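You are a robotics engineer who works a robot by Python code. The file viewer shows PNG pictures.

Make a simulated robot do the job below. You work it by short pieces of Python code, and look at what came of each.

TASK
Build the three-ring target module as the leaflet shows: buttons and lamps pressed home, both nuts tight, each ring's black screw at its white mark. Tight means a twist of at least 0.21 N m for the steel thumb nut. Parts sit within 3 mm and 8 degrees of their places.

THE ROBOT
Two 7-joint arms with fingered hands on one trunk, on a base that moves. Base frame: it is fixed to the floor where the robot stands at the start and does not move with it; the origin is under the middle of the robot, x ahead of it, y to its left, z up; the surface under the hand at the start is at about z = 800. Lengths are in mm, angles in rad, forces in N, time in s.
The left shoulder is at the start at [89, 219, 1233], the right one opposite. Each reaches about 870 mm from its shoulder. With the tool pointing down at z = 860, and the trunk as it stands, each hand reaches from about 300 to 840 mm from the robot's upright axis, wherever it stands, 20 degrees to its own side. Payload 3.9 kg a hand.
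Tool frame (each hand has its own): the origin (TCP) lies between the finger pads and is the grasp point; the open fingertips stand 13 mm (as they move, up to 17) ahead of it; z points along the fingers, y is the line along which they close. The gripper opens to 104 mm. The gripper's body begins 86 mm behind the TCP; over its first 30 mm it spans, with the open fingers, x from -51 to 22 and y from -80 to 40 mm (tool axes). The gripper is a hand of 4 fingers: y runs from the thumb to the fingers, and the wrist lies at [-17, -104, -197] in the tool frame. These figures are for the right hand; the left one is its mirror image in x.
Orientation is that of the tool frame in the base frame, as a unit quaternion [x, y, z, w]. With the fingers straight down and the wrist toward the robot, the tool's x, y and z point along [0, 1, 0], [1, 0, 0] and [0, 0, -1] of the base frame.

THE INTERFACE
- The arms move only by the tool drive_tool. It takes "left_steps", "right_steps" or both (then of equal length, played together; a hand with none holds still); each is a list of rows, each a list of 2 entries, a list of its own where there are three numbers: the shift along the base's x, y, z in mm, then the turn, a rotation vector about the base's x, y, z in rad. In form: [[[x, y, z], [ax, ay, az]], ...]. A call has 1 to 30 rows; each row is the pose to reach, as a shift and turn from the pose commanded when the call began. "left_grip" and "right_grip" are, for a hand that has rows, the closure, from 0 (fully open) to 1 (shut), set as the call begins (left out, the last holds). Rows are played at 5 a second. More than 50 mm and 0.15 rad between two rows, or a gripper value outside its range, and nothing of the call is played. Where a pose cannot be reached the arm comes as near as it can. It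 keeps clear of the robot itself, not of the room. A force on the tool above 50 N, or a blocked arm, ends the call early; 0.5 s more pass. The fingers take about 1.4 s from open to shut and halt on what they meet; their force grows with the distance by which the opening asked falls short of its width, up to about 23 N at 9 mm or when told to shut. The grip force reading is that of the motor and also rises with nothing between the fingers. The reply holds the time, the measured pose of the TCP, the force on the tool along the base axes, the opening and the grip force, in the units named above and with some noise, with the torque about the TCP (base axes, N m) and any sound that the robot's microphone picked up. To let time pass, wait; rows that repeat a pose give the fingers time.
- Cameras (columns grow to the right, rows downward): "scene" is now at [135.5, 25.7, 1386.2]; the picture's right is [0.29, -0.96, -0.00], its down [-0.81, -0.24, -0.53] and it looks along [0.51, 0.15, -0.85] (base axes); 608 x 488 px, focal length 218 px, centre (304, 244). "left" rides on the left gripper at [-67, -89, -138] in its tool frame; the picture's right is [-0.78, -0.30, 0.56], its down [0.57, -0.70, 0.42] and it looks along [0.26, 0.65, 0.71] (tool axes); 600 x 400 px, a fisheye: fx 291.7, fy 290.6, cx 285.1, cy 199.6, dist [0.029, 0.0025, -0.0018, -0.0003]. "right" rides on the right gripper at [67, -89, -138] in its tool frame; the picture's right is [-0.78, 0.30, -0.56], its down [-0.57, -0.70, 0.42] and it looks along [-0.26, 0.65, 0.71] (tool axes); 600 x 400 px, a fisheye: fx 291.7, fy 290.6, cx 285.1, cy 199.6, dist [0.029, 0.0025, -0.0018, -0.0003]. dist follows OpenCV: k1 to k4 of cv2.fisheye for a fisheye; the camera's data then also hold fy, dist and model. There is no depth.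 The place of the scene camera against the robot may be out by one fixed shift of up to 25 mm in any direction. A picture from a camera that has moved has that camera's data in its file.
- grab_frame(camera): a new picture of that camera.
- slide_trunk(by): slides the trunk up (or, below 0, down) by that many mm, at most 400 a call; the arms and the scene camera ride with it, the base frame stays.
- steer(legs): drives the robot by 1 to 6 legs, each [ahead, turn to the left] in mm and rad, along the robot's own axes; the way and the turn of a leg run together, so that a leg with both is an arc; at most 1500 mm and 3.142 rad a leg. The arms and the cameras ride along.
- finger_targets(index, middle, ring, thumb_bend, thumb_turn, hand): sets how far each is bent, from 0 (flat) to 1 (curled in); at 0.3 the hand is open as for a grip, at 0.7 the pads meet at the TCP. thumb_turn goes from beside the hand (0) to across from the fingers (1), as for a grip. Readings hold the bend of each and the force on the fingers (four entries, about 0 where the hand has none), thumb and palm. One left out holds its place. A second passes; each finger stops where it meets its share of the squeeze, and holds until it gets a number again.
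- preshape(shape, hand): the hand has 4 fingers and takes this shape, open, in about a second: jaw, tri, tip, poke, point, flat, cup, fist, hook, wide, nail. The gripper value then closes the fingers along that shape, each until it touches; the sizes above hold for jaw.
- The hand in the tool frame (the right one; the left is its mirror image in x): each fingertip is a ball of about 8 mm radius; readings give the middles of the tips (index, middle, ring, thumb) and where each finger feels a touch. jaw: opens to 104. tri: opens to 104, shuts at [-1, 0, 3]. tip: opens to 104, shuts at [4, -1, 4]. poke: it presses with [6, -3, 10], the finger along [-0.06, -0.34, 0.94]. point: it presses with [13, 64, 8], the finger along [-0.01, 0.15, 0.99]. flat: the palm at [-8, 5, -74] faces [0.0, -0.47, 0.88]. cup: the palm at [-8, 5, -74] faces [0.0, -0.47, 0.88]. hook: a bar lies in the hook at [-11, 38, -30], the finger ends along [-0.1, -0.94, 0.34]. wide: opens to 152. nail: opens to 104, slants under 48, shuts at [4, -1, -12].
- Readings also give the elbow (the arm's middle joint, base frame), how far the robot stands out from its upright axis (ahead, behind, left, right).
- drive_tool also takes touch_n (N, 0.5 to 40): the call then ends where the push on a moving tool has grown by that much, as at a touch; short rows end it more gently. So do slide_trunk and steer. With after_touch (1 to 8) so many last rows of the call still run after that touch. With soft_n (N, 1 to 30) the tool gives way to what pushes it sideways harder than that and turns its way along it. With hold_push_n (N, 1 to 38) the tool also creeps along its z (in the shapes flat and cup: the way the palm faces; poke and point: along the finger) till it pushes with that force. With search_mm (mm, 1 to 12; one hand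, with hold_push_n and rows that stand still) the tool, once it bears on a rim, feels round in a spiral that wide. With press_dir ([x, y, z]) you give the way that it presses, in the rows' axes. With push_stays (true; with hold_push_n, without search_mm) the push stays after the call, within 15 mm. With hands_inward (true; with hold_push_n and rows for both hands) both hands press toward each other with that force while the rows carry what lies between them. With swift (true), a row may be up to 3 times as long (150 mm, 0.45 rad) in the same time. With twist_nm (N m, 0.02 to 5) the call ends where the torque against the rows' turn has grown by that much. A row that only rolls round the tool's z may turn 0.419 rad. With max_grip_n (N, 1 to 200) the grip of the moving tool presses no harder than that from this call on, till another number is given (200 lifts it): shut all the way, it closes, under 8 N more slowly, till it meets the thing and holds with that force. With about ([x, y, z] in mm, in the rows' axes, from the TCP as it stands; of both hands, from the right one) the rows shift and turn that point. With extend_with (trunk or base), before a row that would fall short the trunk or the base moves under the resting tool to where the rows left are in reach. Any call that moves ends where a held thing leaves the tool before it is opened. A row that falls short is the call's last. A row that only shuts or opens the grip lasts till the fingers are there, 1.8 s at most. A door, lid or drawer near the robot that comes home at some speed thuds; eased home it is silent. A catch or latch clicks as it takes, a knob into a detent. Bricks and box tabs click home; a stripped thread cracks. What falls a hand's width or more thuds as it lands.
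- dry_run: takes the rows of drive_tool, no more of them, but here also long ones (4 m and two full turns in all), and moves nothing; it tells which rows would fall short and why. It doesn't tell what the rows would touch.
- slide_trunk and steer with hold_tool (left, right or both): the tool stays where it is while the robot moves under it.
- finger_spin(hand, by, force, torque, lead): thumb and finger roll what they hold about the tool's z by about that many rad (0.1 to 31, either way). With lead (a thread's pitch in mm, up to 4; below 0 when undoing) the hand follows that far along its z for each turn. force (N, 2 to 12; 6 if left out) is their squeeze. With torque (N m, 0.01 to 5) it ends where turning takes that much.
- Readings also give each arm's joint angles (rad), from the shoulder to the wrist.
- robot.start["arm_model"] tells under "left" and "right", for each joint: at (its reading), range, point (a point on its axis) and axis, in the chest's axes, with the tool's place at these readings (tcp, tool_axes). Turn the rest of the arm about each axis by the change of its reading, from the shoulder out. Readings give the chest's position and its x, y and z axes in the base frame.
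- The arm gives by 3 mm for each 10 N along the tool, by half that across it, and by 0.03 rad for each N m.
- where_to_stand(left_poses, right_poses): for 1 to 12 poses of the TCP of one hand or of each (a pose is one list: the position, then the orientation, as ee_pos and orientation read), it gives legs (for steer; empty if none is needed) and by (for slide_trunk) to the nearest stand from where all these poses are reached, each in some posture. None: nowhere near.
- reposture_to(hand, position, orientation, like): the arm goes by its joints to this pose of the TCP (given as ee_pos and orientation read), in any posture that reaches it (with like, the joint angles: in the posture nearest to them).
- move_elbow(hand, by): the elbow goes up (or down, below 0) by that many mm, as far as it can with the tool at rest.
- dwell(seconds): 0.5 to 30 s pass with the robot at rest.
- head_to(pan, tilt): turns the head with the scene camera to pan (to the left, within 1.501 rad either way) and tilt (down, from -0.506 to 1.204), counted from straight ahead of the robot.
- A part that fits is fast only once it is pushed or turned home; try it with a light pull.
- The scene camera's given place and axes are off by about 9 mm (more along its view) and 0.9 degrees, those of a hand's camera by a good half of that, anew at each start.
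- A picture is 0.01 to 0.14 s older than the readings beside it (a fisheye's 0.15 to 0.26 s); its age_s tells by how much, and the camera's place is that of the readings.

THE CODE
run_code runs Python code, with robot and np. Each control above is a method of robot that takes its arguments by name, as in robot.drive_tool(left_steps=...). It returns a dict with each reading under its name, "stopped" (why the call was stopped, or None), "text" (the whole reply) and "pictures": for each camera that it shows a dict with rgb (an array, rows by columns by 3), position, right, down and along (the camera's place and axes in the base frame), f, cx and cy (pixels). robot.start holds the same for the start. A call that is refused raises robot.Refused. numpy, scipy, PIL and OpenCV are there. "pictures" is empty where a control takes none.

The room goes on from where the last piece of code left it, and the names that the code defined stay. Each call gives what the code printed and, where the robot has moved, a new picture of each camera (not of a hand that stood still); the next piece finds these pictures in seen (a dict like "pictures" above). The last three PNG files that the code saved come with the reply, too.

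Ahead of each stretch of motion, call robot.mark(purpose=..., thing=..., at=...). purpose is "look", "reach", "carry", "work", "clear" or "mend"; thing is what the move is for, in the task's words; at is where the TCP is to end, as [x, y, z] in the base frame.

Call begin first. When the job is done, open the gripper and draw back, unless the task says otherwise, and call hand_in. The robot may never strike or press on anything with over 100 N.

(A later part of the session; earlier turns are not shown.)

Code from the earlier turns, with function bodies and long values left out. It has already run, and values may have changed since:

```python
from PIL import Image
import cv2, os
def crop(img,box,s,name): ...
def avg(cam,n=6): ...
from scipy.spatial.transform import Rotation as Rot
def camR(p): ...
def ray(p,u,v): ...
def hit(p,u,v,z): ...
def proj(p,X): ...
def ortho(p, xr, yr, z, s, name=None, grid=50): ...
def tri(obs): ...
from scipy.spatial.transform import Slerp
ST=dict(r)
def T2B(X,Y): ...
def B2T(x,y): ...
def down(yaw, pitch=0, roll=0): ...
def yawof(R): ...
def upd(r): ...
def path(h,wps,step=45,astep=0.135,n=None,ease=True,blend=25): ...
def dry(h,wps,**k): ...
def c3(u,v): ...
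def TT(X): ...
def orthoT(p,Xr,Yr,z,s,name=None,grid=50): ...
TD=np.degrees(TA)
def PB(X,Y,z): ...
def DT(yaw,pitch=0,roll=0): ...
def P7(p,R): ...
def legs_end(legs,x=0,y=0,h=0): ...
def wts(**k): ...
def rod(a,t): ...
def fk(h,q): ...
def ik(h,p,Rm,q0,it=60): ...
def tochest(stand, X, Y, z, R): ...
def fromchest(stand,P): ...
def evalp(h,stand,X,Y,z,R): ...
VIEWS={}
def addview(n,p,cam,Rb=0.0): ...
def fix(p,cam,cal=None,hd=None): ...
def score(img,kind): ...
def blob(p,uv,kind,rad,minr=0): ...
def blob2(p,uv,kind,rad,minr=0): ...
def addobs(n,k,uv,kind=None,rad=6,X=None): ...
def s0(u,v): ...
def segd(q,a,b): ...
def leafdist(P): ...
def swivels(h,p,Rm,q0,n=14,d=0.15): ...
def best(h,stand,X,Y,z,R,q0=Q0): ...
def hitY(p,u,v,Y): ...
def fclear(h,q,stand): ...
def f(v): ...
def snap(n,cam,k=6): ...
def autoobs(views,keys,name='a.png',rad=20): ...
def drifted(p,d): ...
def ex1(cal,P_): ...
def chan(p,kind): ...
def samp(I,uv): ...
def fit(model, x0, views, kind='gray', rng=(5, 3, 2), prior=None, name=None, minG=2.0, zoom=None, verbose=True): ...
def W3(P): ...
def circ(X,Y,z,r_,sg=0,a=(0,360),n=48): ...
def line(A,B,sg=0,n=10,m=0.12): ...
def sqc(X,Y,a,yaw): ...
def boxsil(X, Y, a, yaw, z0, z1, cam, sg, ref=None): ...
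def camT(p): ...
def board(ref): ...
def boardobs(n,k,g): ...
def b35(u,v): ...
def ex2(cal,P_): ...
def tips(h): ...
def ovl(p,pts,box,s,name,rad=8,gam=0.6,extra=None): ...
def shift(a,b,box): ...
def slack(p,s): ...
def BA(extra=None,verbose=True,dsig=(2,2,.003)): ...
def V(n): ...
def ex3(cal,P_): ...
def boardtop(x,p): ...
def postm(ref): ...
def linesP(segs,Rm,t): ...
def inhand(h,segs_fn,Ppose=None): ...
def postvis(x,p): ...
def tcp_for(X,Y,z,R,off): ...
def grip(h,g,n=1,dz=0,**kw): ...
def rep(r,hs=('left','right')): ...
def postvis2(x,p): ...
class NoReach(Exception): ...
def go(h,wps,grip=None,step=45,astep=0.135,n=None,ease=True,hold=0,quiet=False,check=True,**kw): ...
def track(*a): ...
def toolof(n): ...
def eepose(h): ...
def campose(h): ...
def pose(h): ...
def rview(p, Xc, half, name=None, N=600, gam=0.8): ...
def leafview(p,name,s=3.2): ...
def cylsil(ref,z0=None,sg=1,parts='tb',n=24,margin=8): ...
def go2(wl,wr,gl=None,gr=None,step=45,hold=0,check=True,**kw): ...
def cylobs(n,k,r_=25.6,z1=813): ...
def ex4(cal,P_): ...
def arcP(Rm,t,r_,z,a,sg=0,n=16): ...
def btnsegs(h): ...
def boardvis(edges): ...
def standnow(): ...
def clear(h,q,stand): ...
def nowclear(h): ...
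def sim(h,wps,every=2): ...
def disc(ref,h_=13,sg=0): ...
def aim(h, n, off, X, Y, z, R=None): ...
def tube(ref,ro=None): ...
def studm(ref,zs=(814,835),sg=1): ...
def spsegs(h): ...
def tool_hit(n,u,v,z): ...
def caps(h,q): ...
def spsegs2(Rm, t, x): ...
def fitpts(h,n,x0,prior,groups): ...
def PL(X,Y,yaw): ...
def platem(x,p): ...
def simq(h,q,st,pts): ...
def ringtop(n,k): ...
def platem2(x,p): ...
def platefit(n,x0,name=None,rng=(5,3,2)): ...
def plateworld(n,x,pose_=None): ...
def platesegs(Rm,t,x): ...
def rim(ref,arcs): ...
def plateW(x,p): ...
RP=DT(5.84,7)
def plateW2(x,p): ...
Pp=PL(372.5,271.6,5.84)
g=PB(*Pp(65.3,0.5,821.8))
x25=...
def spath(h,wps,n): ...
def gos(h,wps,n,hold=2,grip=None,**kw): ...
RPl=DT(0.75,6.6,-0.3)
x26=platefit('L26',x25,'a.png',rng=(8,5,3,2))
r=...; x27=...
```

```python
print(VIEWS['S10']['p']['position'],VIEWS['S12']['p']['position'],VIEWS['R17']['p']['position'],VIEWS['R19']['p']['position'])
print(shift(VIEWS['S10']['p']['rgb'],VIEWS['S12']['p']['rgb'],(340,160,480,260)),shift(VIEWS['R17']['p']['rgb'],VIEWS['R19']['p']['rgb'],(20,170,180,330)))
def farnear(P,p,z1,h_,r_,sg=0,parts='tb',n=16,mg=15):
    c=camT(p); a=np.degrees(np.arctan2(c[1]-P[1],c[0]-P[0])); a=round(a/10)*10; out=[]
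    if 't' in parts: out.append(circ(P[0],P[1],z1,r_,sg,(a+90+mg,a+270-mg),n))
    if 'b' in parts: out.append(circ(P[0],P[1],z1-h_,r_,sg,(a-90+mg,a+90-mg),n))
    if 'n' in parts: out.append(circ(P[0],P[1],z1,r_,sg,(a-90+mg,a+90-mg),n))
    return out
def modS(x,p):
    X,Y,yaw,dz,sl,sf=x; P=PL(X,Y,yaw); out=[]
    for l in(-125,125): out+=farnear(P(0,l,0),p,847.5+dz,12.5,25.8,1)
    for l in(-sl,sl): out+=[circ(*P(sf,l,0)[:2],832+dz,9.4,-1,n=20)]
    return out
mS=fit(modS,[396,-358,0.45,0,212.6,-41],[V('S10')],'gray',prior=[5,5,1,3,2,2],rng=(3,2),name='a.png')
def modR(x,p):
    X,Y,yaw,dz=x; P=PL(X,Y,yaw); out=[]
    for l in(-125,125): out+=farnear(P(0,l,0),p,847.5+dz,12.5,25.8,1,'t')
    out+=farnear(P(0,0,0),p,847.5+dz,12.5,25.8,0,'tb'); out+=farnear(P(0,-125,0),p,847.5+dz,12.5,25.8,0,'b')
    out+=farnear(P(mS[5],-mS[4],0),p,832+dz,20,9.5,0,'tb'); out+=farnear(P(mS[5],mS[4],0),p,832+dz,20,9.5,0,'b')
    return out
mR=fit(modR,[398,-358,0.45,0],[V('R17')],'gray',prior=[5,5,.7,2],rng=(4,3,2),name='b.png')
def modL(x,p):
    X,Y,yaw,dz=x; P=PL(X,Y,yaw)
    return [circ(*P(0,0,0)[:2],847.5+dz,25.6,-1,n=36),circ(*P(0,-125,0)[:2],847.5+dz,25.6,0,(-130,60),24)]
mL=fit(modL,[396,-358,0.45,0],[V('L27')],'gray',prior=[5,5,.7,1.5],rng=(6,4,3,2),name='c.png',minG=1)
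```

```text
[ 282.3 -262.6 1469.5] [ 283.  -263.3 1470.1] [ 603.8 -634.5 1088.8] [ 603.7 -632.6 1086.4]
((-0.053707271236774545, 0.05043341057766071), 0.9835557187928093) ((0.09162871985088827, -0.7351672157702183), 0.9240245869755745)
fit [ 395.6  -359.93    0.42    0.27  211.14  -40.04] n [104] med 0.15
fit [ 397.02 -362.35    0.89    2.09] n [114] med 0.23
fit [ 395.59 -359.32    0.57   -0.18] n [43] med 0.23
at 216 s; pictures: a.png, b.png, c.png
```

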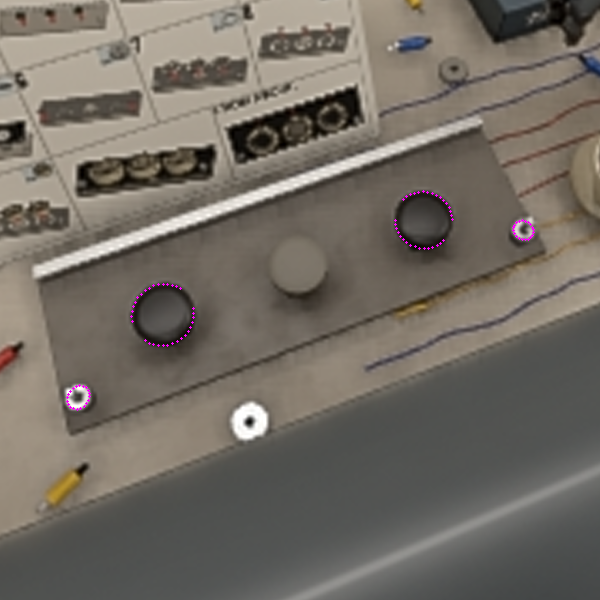

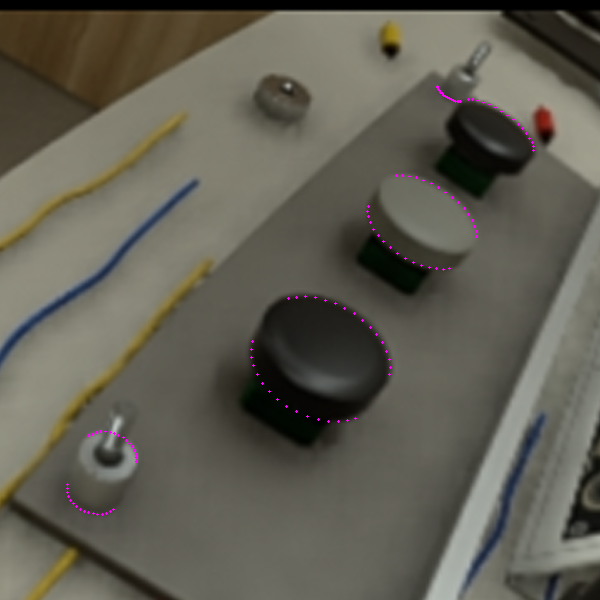

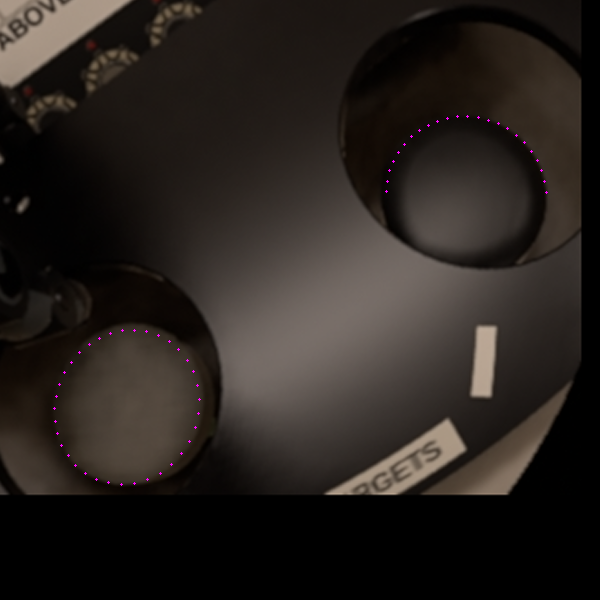

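```python
import time
for n in ['L27','R19','S12']:
    p=V(n); im=np.clip((p['rgb']/255.)**0.7*255,0,255).astype(np.uint8)
    Image.fromarray(cv2.resize(im,None,fx=2,fy=2,interpolation=cv2.INTER_CUBIC)).save(n+'.png')
```

```text
at 216 s; pictures: L27.png, R19.png, S12.png
```

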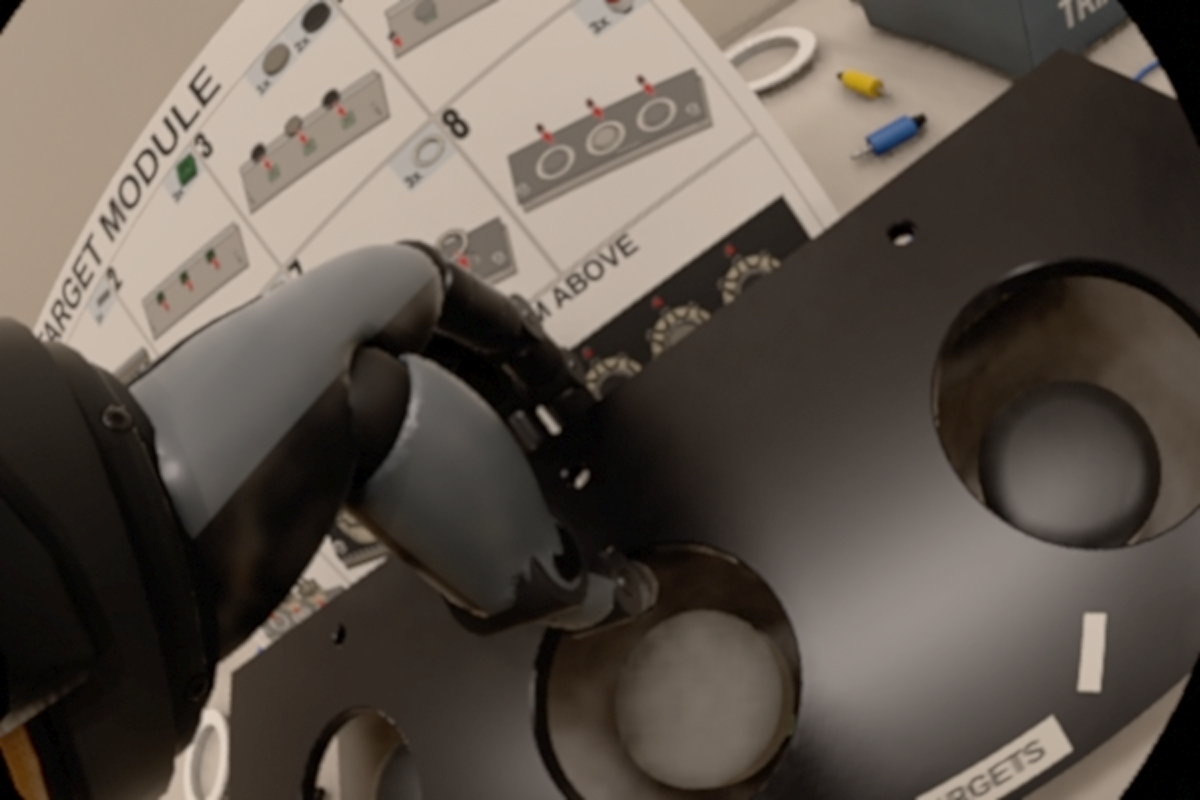

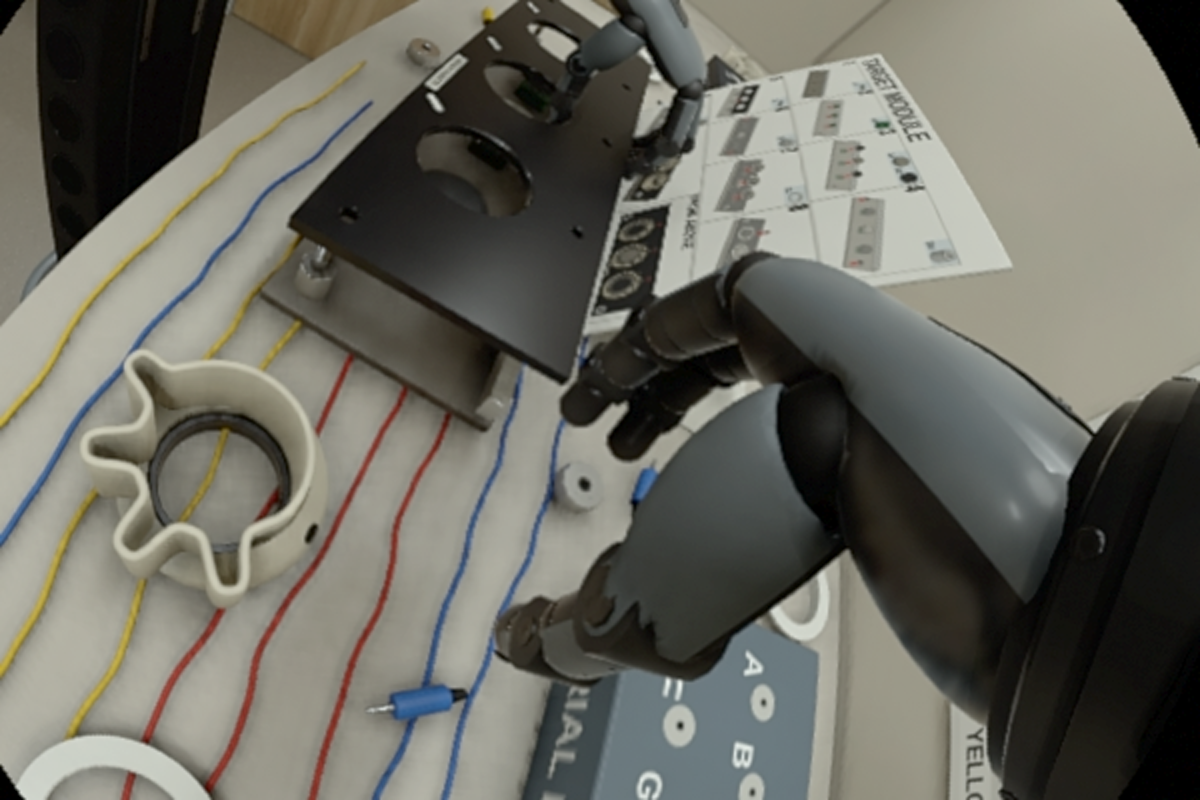

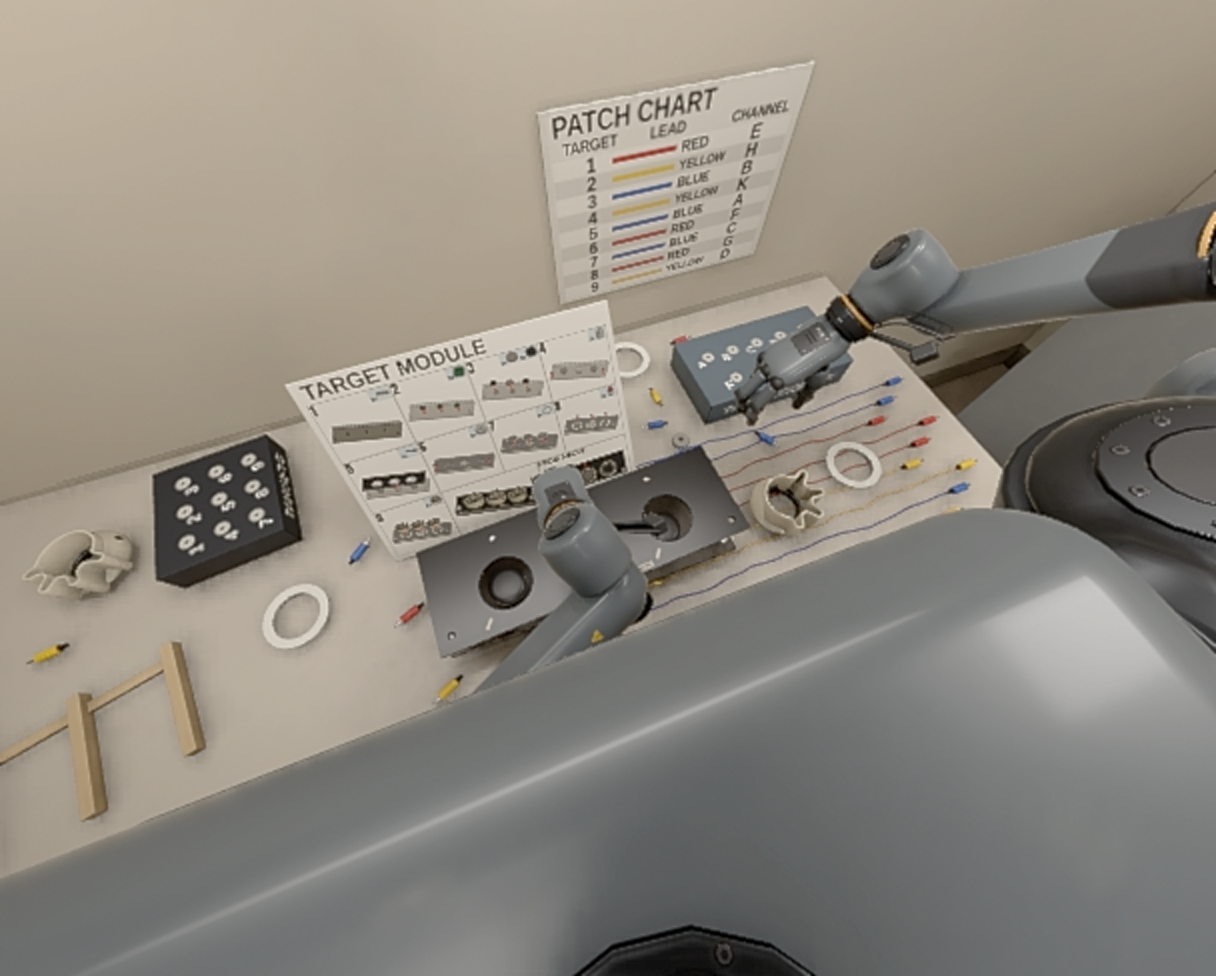

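```python
print(x27, mS, mR, mL)
pw=plateworld('L27',x27); print(pw)
def Wp(v): return PB(*v)
ovl(V('R19'),[Wp(pw['hR']),Wp(pw['hR']+[0,0,8]),PB(356.4,-570.1,857),PB(356.4,-570.1,832)],np.array([120,80,310,230]),6,'a.png',rad=4.7)
ovl(V('S12'),[Wp(pw['hL']+[0,0,8]),PB(355.3,-145,857),PB(355.3,-145,832)],np.array([200,295,260,340]),16,'b.png',rad=4.7)
ovl(V('S12'),[Wp(pw['hR']+[0,0,8]),PB(356.4,-570.1,857),PB(356.4,-570.1,832)],np.array([335,240,395,285]),16,'c.png',rad=4.7)
```

```text
[ -3.599 -67.493  -8.201   5.193  -0.077  -1.18 ] [ 395.6   -359.928    0.423    0.265  211.141  -40.044] [ 397.017 -362.347    0.888    2.093] [ 395.594 -359.325    0.571   -0.176]
{'M': array([ 395.2, -362.5,  878.7]), 'hL': array([ 346.1, -151.8,  867.9]), 'hR': array([ 362.8, -576.6,  871.5]), 'back': array([ 486.3, -359. ,  873. ])}
at 216 s; pictures: a.png, b.png, c.png
```

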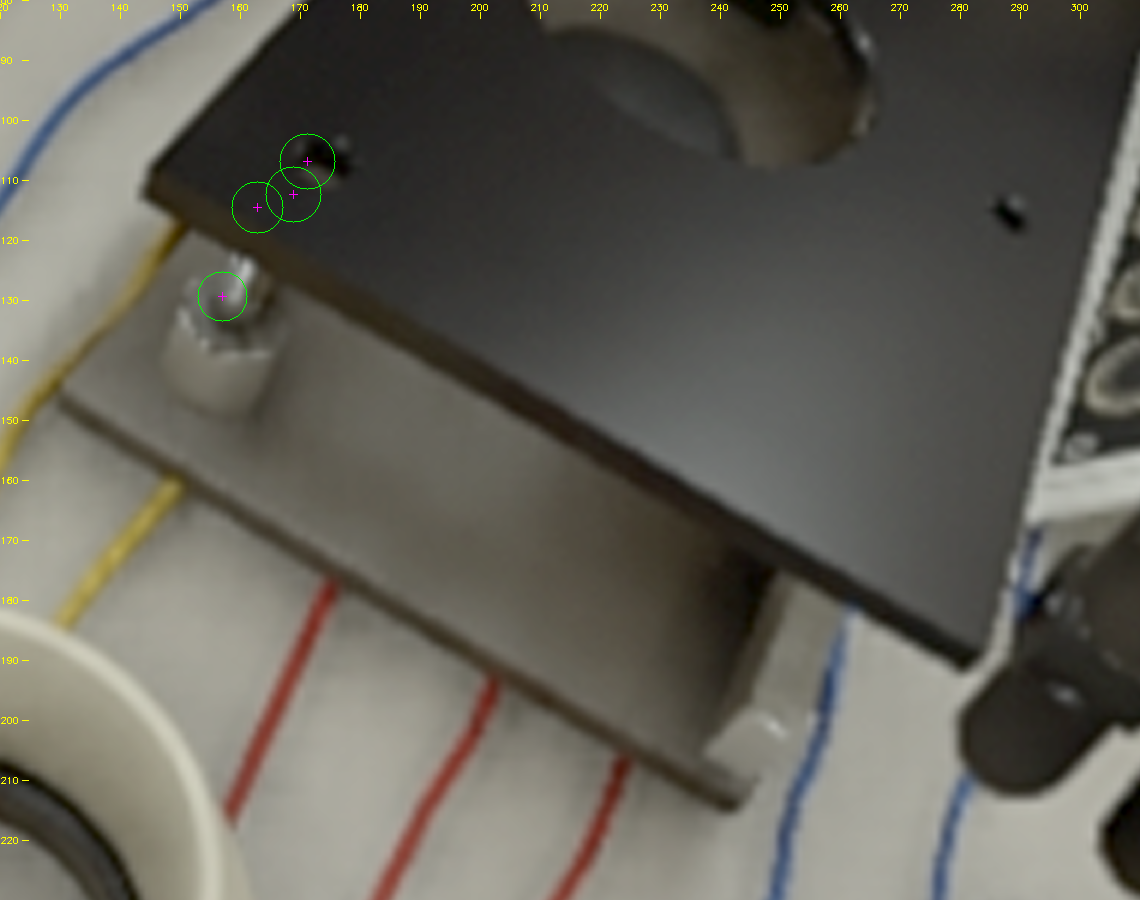

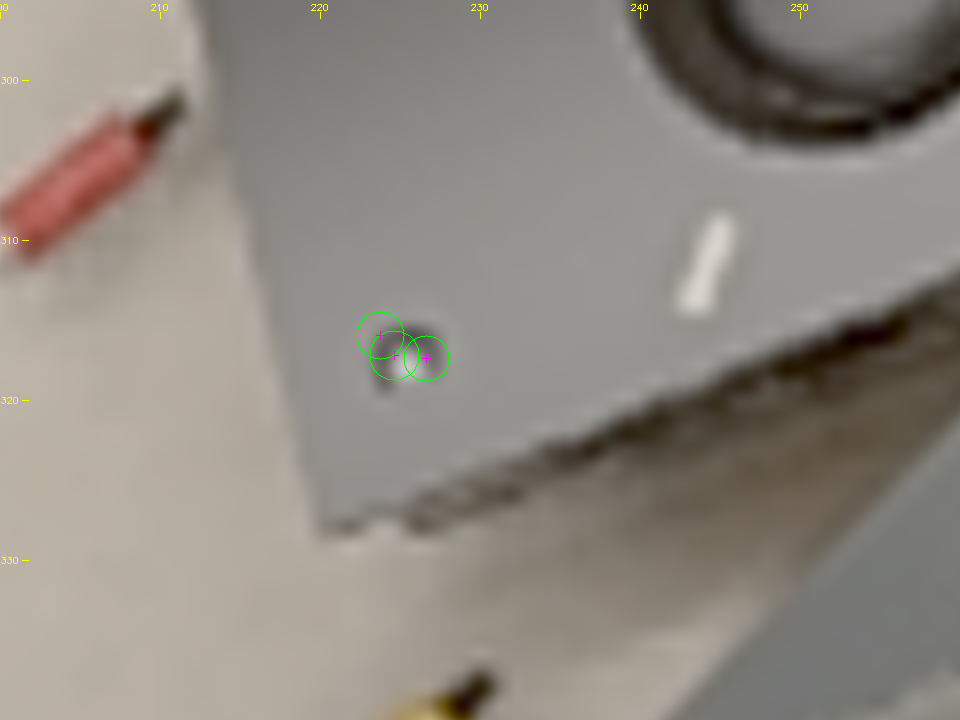

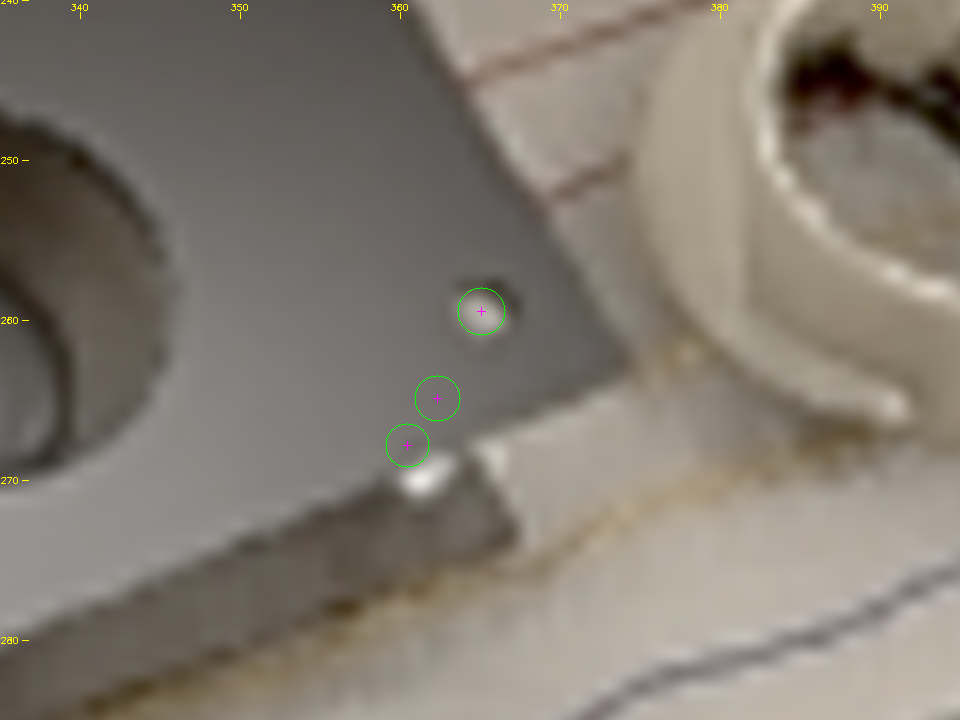

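```python
def align(a,b,maskfn,mode=cv2.MOTION_EUCLIDEAN):
    A=cv2.cvtColor(a['rgb'],cv2.COLOR_RGB2GRAY).astype(np.float32); B=cv2.cvtColor(b['rgb'],cv2.COLOR_RGB2GRAY).astype(np.float32)
    m=np.zeros(A.shape,np.uint8); maskfn(m); W=np.eye(2,3,dtype=np.float32)
    cc,W=cv2.findTransformECC(B,A,W,mode,(3,100,1e-6),m,3); print('ecc',round(cc,4),W.round(4).tolist())
    q=dict(b); q['rgb']=cv2.warpAffine(a['rgb'],W,A.shape[::-1],flags=cv2.INTER_CUBIC|cv2.WARP_INVERSE_MAP,borderMode=cv2.BORDER_REPLICATE); return q
def mR_(m): m[175:380,20:240]=1; m[150:175,20:120]=1; m[30:150,370:500]=0; m[35:120,350:480]=1
def mS_(m): m[215:420,10:170]=1; m[175:232,150:310]=1; m[215:260,378:440]=1
R17a=align(V('R17'),V('R19'),mR_); S10a=align(V('S10'),V('S12'),mS_)
for nm,a,b in(('a.png',R17a,V('R19')),):
    Image.fromarray(np.hstack([cv2.resize(np.clip((q['rgb'][10:230,110:340]/255.)**.6*255,0,255).astype(np.uint8),None,fx=3.5,fy=3.5,interpolation=cv2.INTER_CUBIC) for q in(a,b)])).save(nm)
Image.fromarray(np.vstack([cv2.resize(np.clip((q['rgb'][215:340,200:390]/255.)**.6*255,0,255).astype(np.uint8),None,fx=5,fy=5,interpolation=cv2.INTER_CUBIC) for q in(S10a,V('S12'))])).save('b.png')
```

```text
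ecc 0.9599 [[1.0, 0.0005000000237487257, -0.11230000108480453], [-0.0005000000237487257, 1.0, 0.646399974822998]]
ecc 0.5047 [[1.0, -0.0071000000461936, 3.21370005607605], [0.0071000000461936, 1.0, -0.7117000222206116]]
at 216 s; pictures: a.png, b.png
```

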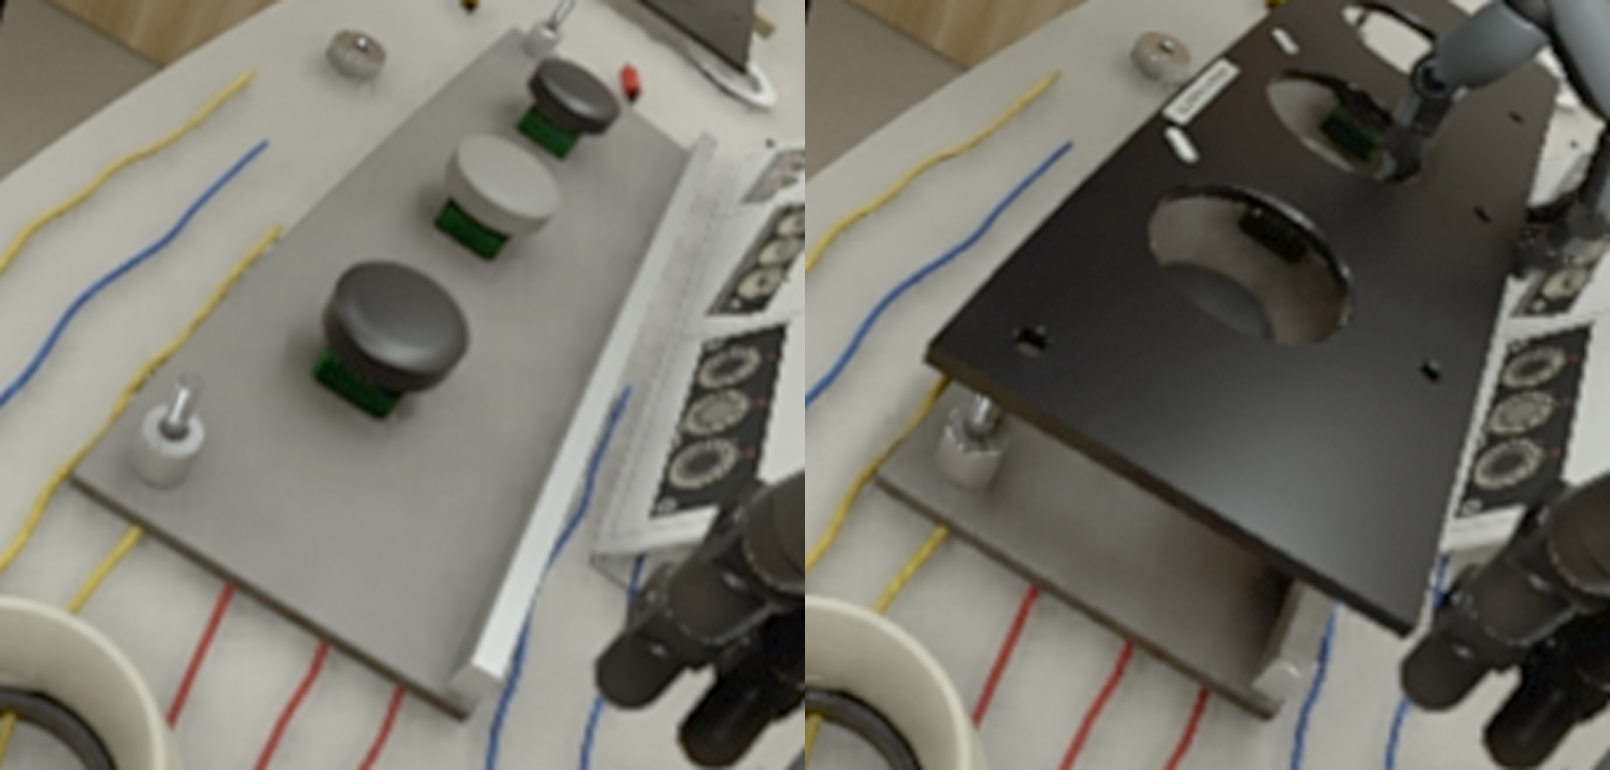

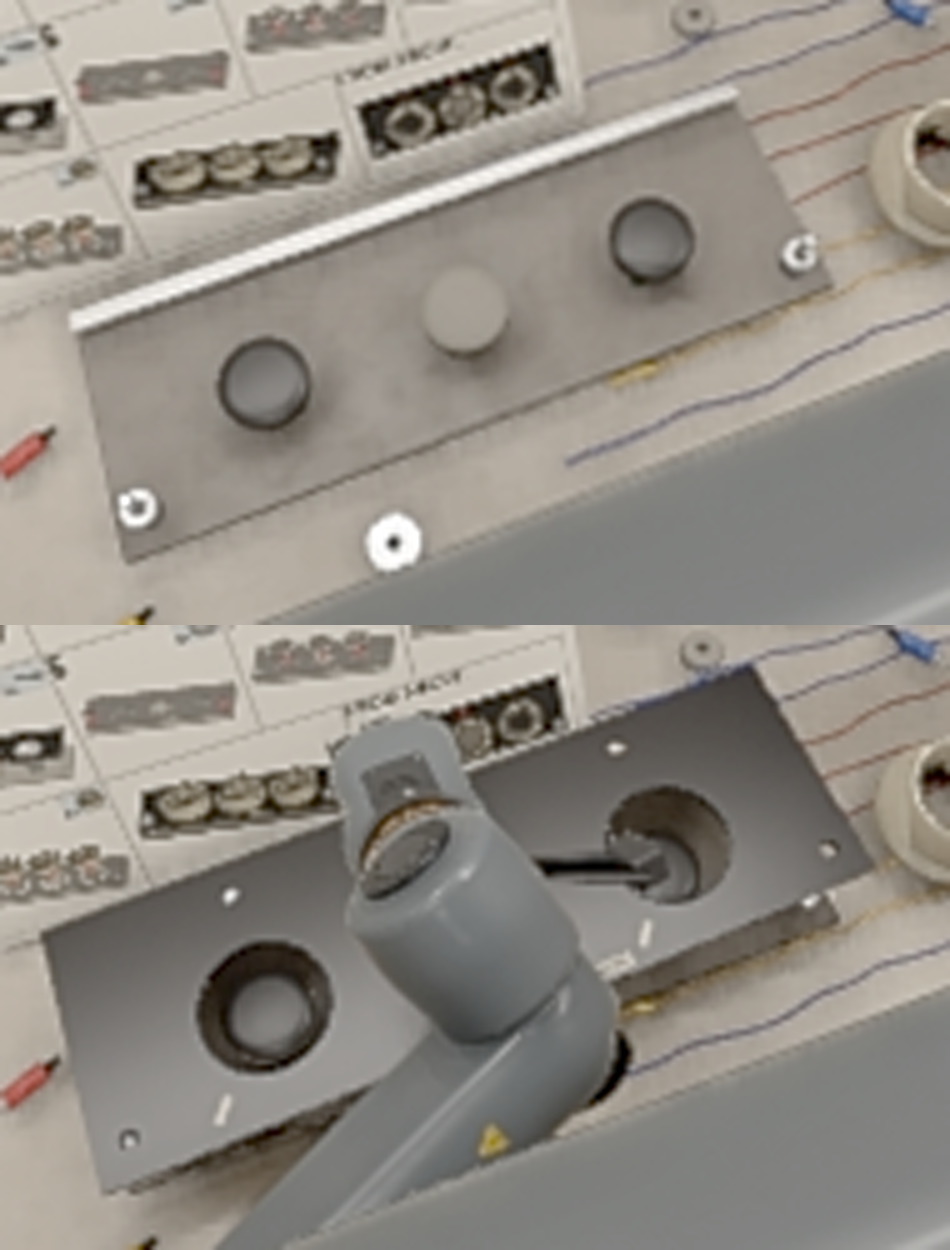

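```python
def mS_(m): m[185:222,215:305]=1; m[215:260,378:440]=1; m[40:140,275:400]=1
S10a=align(V('S10'),V('S12'),mS_)
print(V('S10')['position']-V('S12')['position'])
vL,vR,vS=dict(V('L27')),dict(V('R19')),dict(V('S12'))
vL['tag']='L'; vR['tag']='R'; vS['tag']='S'; R17a['tag']='R0'; S10a['tag']='S0'
def camshift(out,p,d):
    c=p['position']; Rr=Rot.from_rotvec(np.radians(d[3:6]))
    return [(c+Rr.apply(P-c)+d[:3],Rr.apply(T),sg) for P,T,sg in out]
def pframe(x):
    X,Y,z,rx,ry,yaw=x[:6]; return DT(yaw)*Rot.from_rotvec(np.radians([rx,ry,0])),PB(X,Y,z)
def joint(x,p):
    Rm,t=pframe(x); mX,mY,myaw=x[6:9]; sl,sf=x[9:11]; hl,ff,fb=x[11:14]; tag=p['tag']; d=x[14:].reshape(3,6)['LRS'.index(tag[0])]
    P=PL(mX,mY,myaw); out=[]
    if tag=='L':
        out+=platesegs(Rm,t,x)[:2]+platesegs(Rm,t,x)[6:]
        out+=[circ(*P(0,0,0)[:2],847.5,25.6,-1,n=36),circ(*P(0,-125,0)[:2],847.5,25.6,0,(-130,60),24)]
    elif tag=='R':
        out+=linesP([([-hl,-55,8],[-hl,45,8],1,0,1),([-hl,60,8],[-hl,85,8],1,0,1),([-215,fb,8],[-100,fb,8],0,0,1),([60,ff,0],[-220,ff,0],0,0,1)],Rm,t)
        out+=[arcP(Rm,t+Rm.apply([-125,0,0]),38,0,(120,290),0,20),arcP(Rm,t+Rm.apply([-sl,sf,0]),4.75,0,(0,330),0,12)]
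    elif tag=='R0':
        for l in(-125,125): out+=farnear(P(0,l,0),p,847.5,12.5,25.8,1,'t')
        out+=farnear(P(0,0,0),p,847.5,12.5,25.8,0,'tb'); out+=farnear(P(0,-125,0),p,847.5,12.5,25.8,0,'b')
        out+=farnear(P(sf,-sl,0),p,832,20,9.5,0,'tb'); out+=farnear(P(sf,sl,0),p,832,20,9.5,0,'b')
    elif tag=='S0':
        for l in(-125,125): out+=farnear(P(0,l,0),p,847.5,12.5,25.8,1)
        for l in(-sl,sl): out+=[circ(*P(sf,l,0)[:2],832,9.4,-1,n=20)]
    elif tag=='S':
        out+=linesP([([225,fb,0],[90,fb,0],0,0,1),([-100,fb,0],[-225,fb,0],0,0,1),([hl,-55,0],[hl,85,0],0,0,1),([-hl,85,0],[-hl,-55,0],0,0,1)],Rm,t)
        out+=[arcP(Rm,t+Rm.apply([125,0,0]),38,0,(0,350),0,36),arcP(Rm,t+Rm.apply([-125,0,0]),38,0,(170,290),0,14)]
    return camshift(out,p,d)
p0,R0_=toolof('L27'); Rm=R0_*Rot.from_rotvec(np.radians(x27[3:6])); t=p0+R0_.apply(x27[:3])
yw=yawof(Rm)-TD; rv=np.degrees((DT(yw).inv()*Rm).as_rotvec()); print(yw,rv)
x0=np.r_[TT(t),rv[0],rv[1],yw,395.6,-359.6,0.45,212,-40.5,230.7,-62.3,91,np.zeros(18)]
pri=np.r_[[3,3,3,1.5,1,1],[2,2,1],[1.5,1.5],[1,1,1],np.tile([1.3,1.3,1.3,.2,.2,.2],3)]
xj=fit(joint,x0,[vL,vR,R17a,vS,S10a],'gray',prior=pri,rng=(4,3,2,1.5),minG=1.2,name='a.png')
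im=np.array(Image.open('a.png')); Image.fromarray(np.vstack([im[:,:1800],np.hstack([im[:,1800:],np.zeros((600,600,3),np.uint8)])])).save('a.png')
def report(xj):
    Rm,t=pframe(xj); P=PL(*xj[6:9]); sl,sf=xj[9:11]
    for nm,l in(('L',sl),('R',-sl)): h=TT(t+Rm.apply([l,sf,8])); print(nm,'hole',h,'stud',np.round(P(sf,l,0),1),'d',(h[:2]-np.array(P(sf,l,0))[:2]).round(1))
    print('M',xj[:3].round(1),'back',TT(t+Rm.apply([0,91,8])))
report(xj)
```

```text
ecc 0.9945 [[1.0, -0.0007999999797903001, 0.29910001158714294], [0.0007999999797903001, 1.0, -0.4302999973297119]]
[-0.712  0.71  -0.608]
2.26680667805679 [-1.421 -0.496  0.006]
fit [ 394.58 -363.4   878.89   -0.49   -0.9     2.5   395.31 -360.31    0.58  211.    -39.33  231.48  -60.73   92.48   -1.51    0.43   -0.49    0.25   -0.51
   -0.13    0.86   -0.41    3.79   -0.09   -0.59    0.19   -0.06   -0.57    0.58    0.09    0.03   -0.13] n [106, 63, 115, 90, 103] med 0.16
L hole [ 346.2 -154.5  867.2] stud [ 353.9 -149.7    0. ] d [-7.7 -4.8]
R hole [ 364.6 -576.   873.9] stud [ 358.1 -571.7    0. ] d [ 6.5 -4.3]
M [ 394.6 -363.4  878.9] back [ 485.6 -359.5  871.7]
at 216 s; pictures: a.png
```

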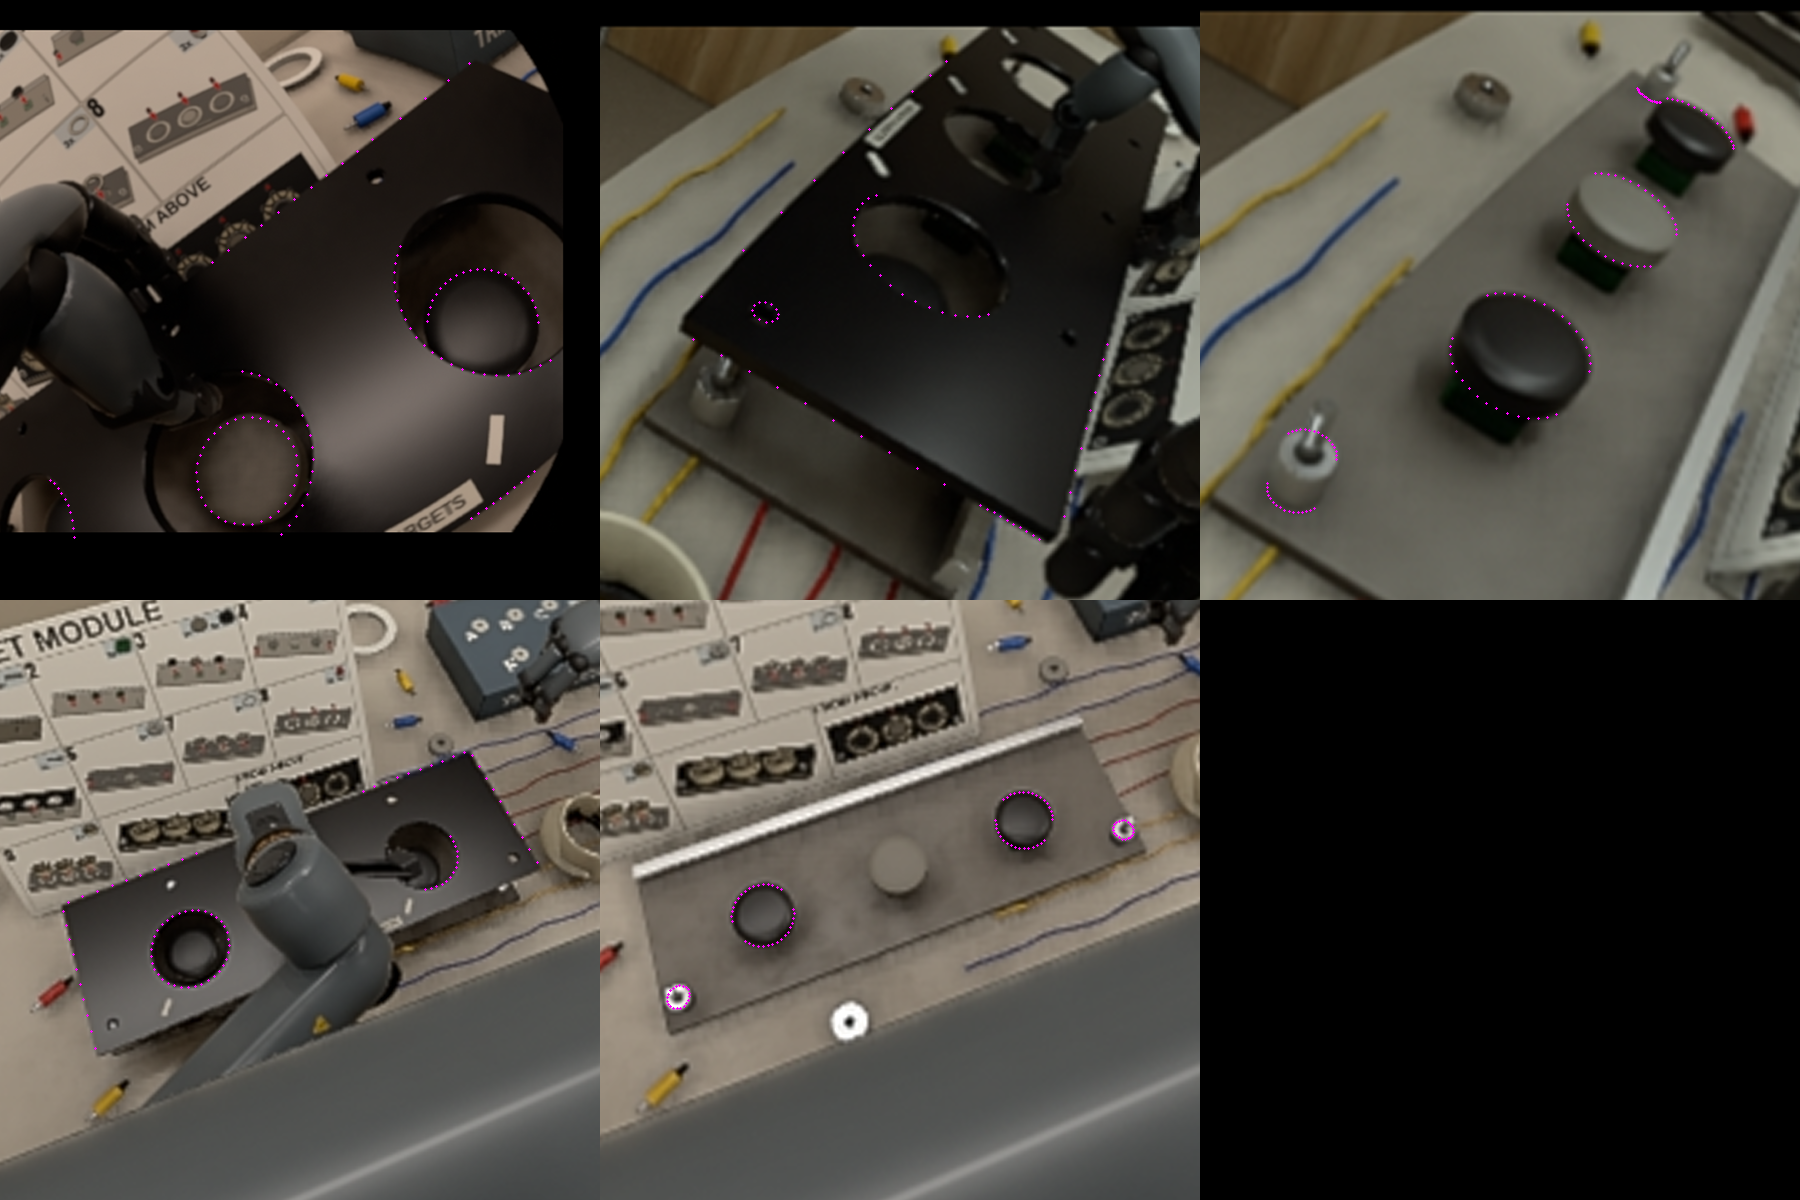

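```python
def plate_to(xj,zh,rx,dX=0,dY=0):
    Rm,t=pframe(xj); mX,mY,myaw=xj[6:9]; sl,sf=xj[9:11]
    Rn=DT(myaw)*Rot.from_rotvec(np.radians([rx,0,0])); s=PL(mX,mY,myaw)(sf,0,zh); tn=PB(s[0]+dX,s[1]+dY,s[2])-Rn.apply([0,sf,7 if zh>857 else 4])+[0,0,1 if zh>857 else 4]
    D=Rn*Rm.inv(); p,R=pose('left'); return tn+D.apply(p-t),D*R
pt,Rt=plate_to(xj,861,-4.3); print(TT(pt),yawof(Rt)-TD,TT(pose('left')[0]))
robot.mark(purpose='carry',thing='front plate',at=pt.round().tolist())
r=gos('left',[(pt,Rt)],7,hold=3)
snap('L28','left'); snap('R20','right'); snap('S13','scene')
def rejoint(nL,nR,nS,xprev,ptool_prev,name='a.png',rng=(4,3,2,1.5)):
    # predict plate from hand motion
    p0,R0_=ptool_prev; p1,R1_=pose('left'); D=R1_*R0_.inv(); Rm,t=pframe(xprev); Rm=D*Rm; t=p1+D.apply(t-p0)
    yw=yawof(Rm)-TD; rv=np.degrees((DT(yw).inv()*Rm).as_rotvec()); x0=xprev.copy(); x0[:6]=np.r_[TT(t),rv[0],rv[1],yw]; print('pred',x0[:6].round(2))
    a=dict(V(nL)); a['tag']='L'; b=dict(vR); b['rgb']=V(nR)['rgb']; c=dict(vS); c['rgb']=V(nS)['rgb']
    b=align(b,vR,mR_); c=align(c,vS,mS_)
    x=fit(joint,x0,[a,b,R17a,c,S10a],'gray',prior=pri,rng=rng,minG=1.2,name=name)
    im=np.array(Image.open(name)); Image.fromarray(np.hstack([im[:,:1200],im[:,1800:2400]])).save(name); report(x); return x
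```

```text
[ 462.4 -356.5  877. ] -0.9504840880748393 [ 462.3 -357.3  879.4]
t 218.5 stopped: None
  left T [ 463.5 -356.4  876. ] yawT -0.8 tiltT [10.3  0.5] F [ 0.6  0.  -5.9] Tq [ 0.03 -0.24  0.  ] gap 43.1 gf 22.9 [12.0, 8.0, 2.5, 0.0, 25.4, 0.1]
at 219 s; pictures: scene, left
```

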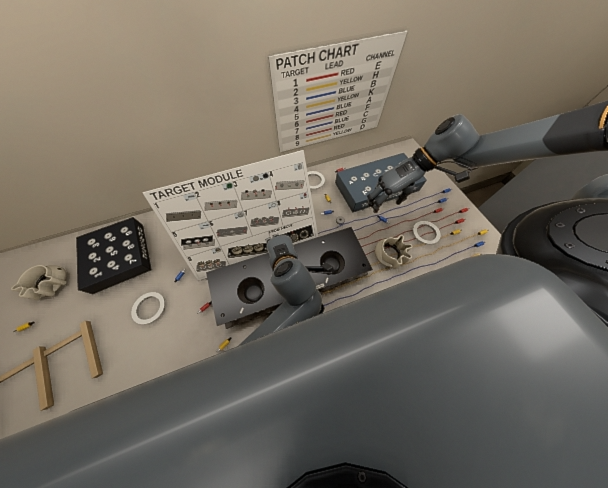

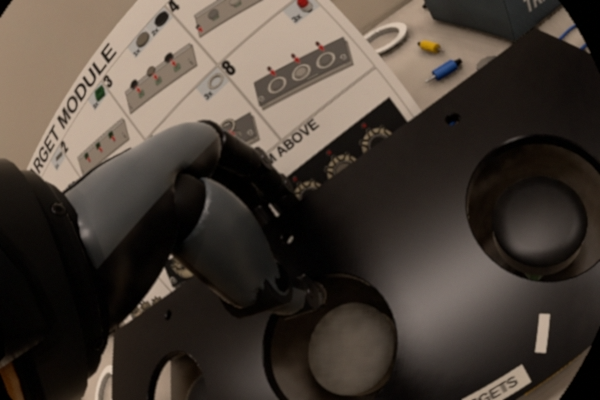

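```python
xj2=rejoint('L28','R20','S13',xj,toolof('L27'))
x28=platefit('L28',x27); print(plateworld('L28',x28))
def zoom(p,box,s,gam=0.55): return cv2.resize(np.clip((p['rgb'][box[1]:box[3],box[0]:box[2]]/255.)**gam*255,0,255).astype(np.uint8),None,fx=s,fy=s,interpolation=cv2.INTER_CUBIC)
Image.fromarray(np.hstack([zoom(R17a,(130,95,190,155),10),zoom(V('R20'),(130,95,190,155),10)])).save('b.png')
Image.fromarray(np.vstack([np.hstack([zoom(S10a,(210,302,240,332),14,.8),zoom(V('S13'),(210,302,240,332),14,.8)]),np.hstack([zoom(S10a,(348,248,378,278),14,.8),zoom(V('S13'),(348,248,378,278),14,.8)])])).save('c.png')
```

```text
pred [ 394.9  -360.    872.1    -4.21   -0.04    0.73]
ecc 0.9983 [[1.0, -0.0, -0.016100000590085983], [0.0, 1.0, 0.013500000350177288]]
ecc 0.9998 [[1.0, -0.0, 0.0215000007301569], [0.0, 1.0, -0.020500000566244125]]
fit [ 394.91 -358.48  871.69   -3.88    0.52   -0.25  395.33 -360.49    0.59  211.13  -39.32  231.03  -60.76   92.03   -0.98    0.9    -0.33    0.16   -0.7
   -0.14    0.3     0.      3.27   -0.04   -0.65    0.2    -0.07   -2.12    0.9     0.27    0.04   -0.16] n [110, 67, 115, 88, 102] med 0.13
L hole [ 357.1 -147.1  862.9] stud [ 353.8 -149.8    0. ] d [3.3 2.7]
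R hole [ 355.4 -569.3  859.1] stud [ 358.2 -572.     0. ] d [-2.8  2.7]
M [ 394.9 -358.5  871.7] back [ 486.2 -358.8  869.9]
fit [ -1.81 -67.24  -8.12   5.3    0.29  -0.1 ] n [111] med 0.17
{'M': array([ 396.8, -357.7,  871.7]), 'hL': array([ 358.7, -144.5,  863.2]), 'hR': array([ 354.6, -569.7,  857.1]), 'back': array([ 488.1, -358.5,  871.7])}
at 219 s; pictures: a.png, b.png, c.png
```

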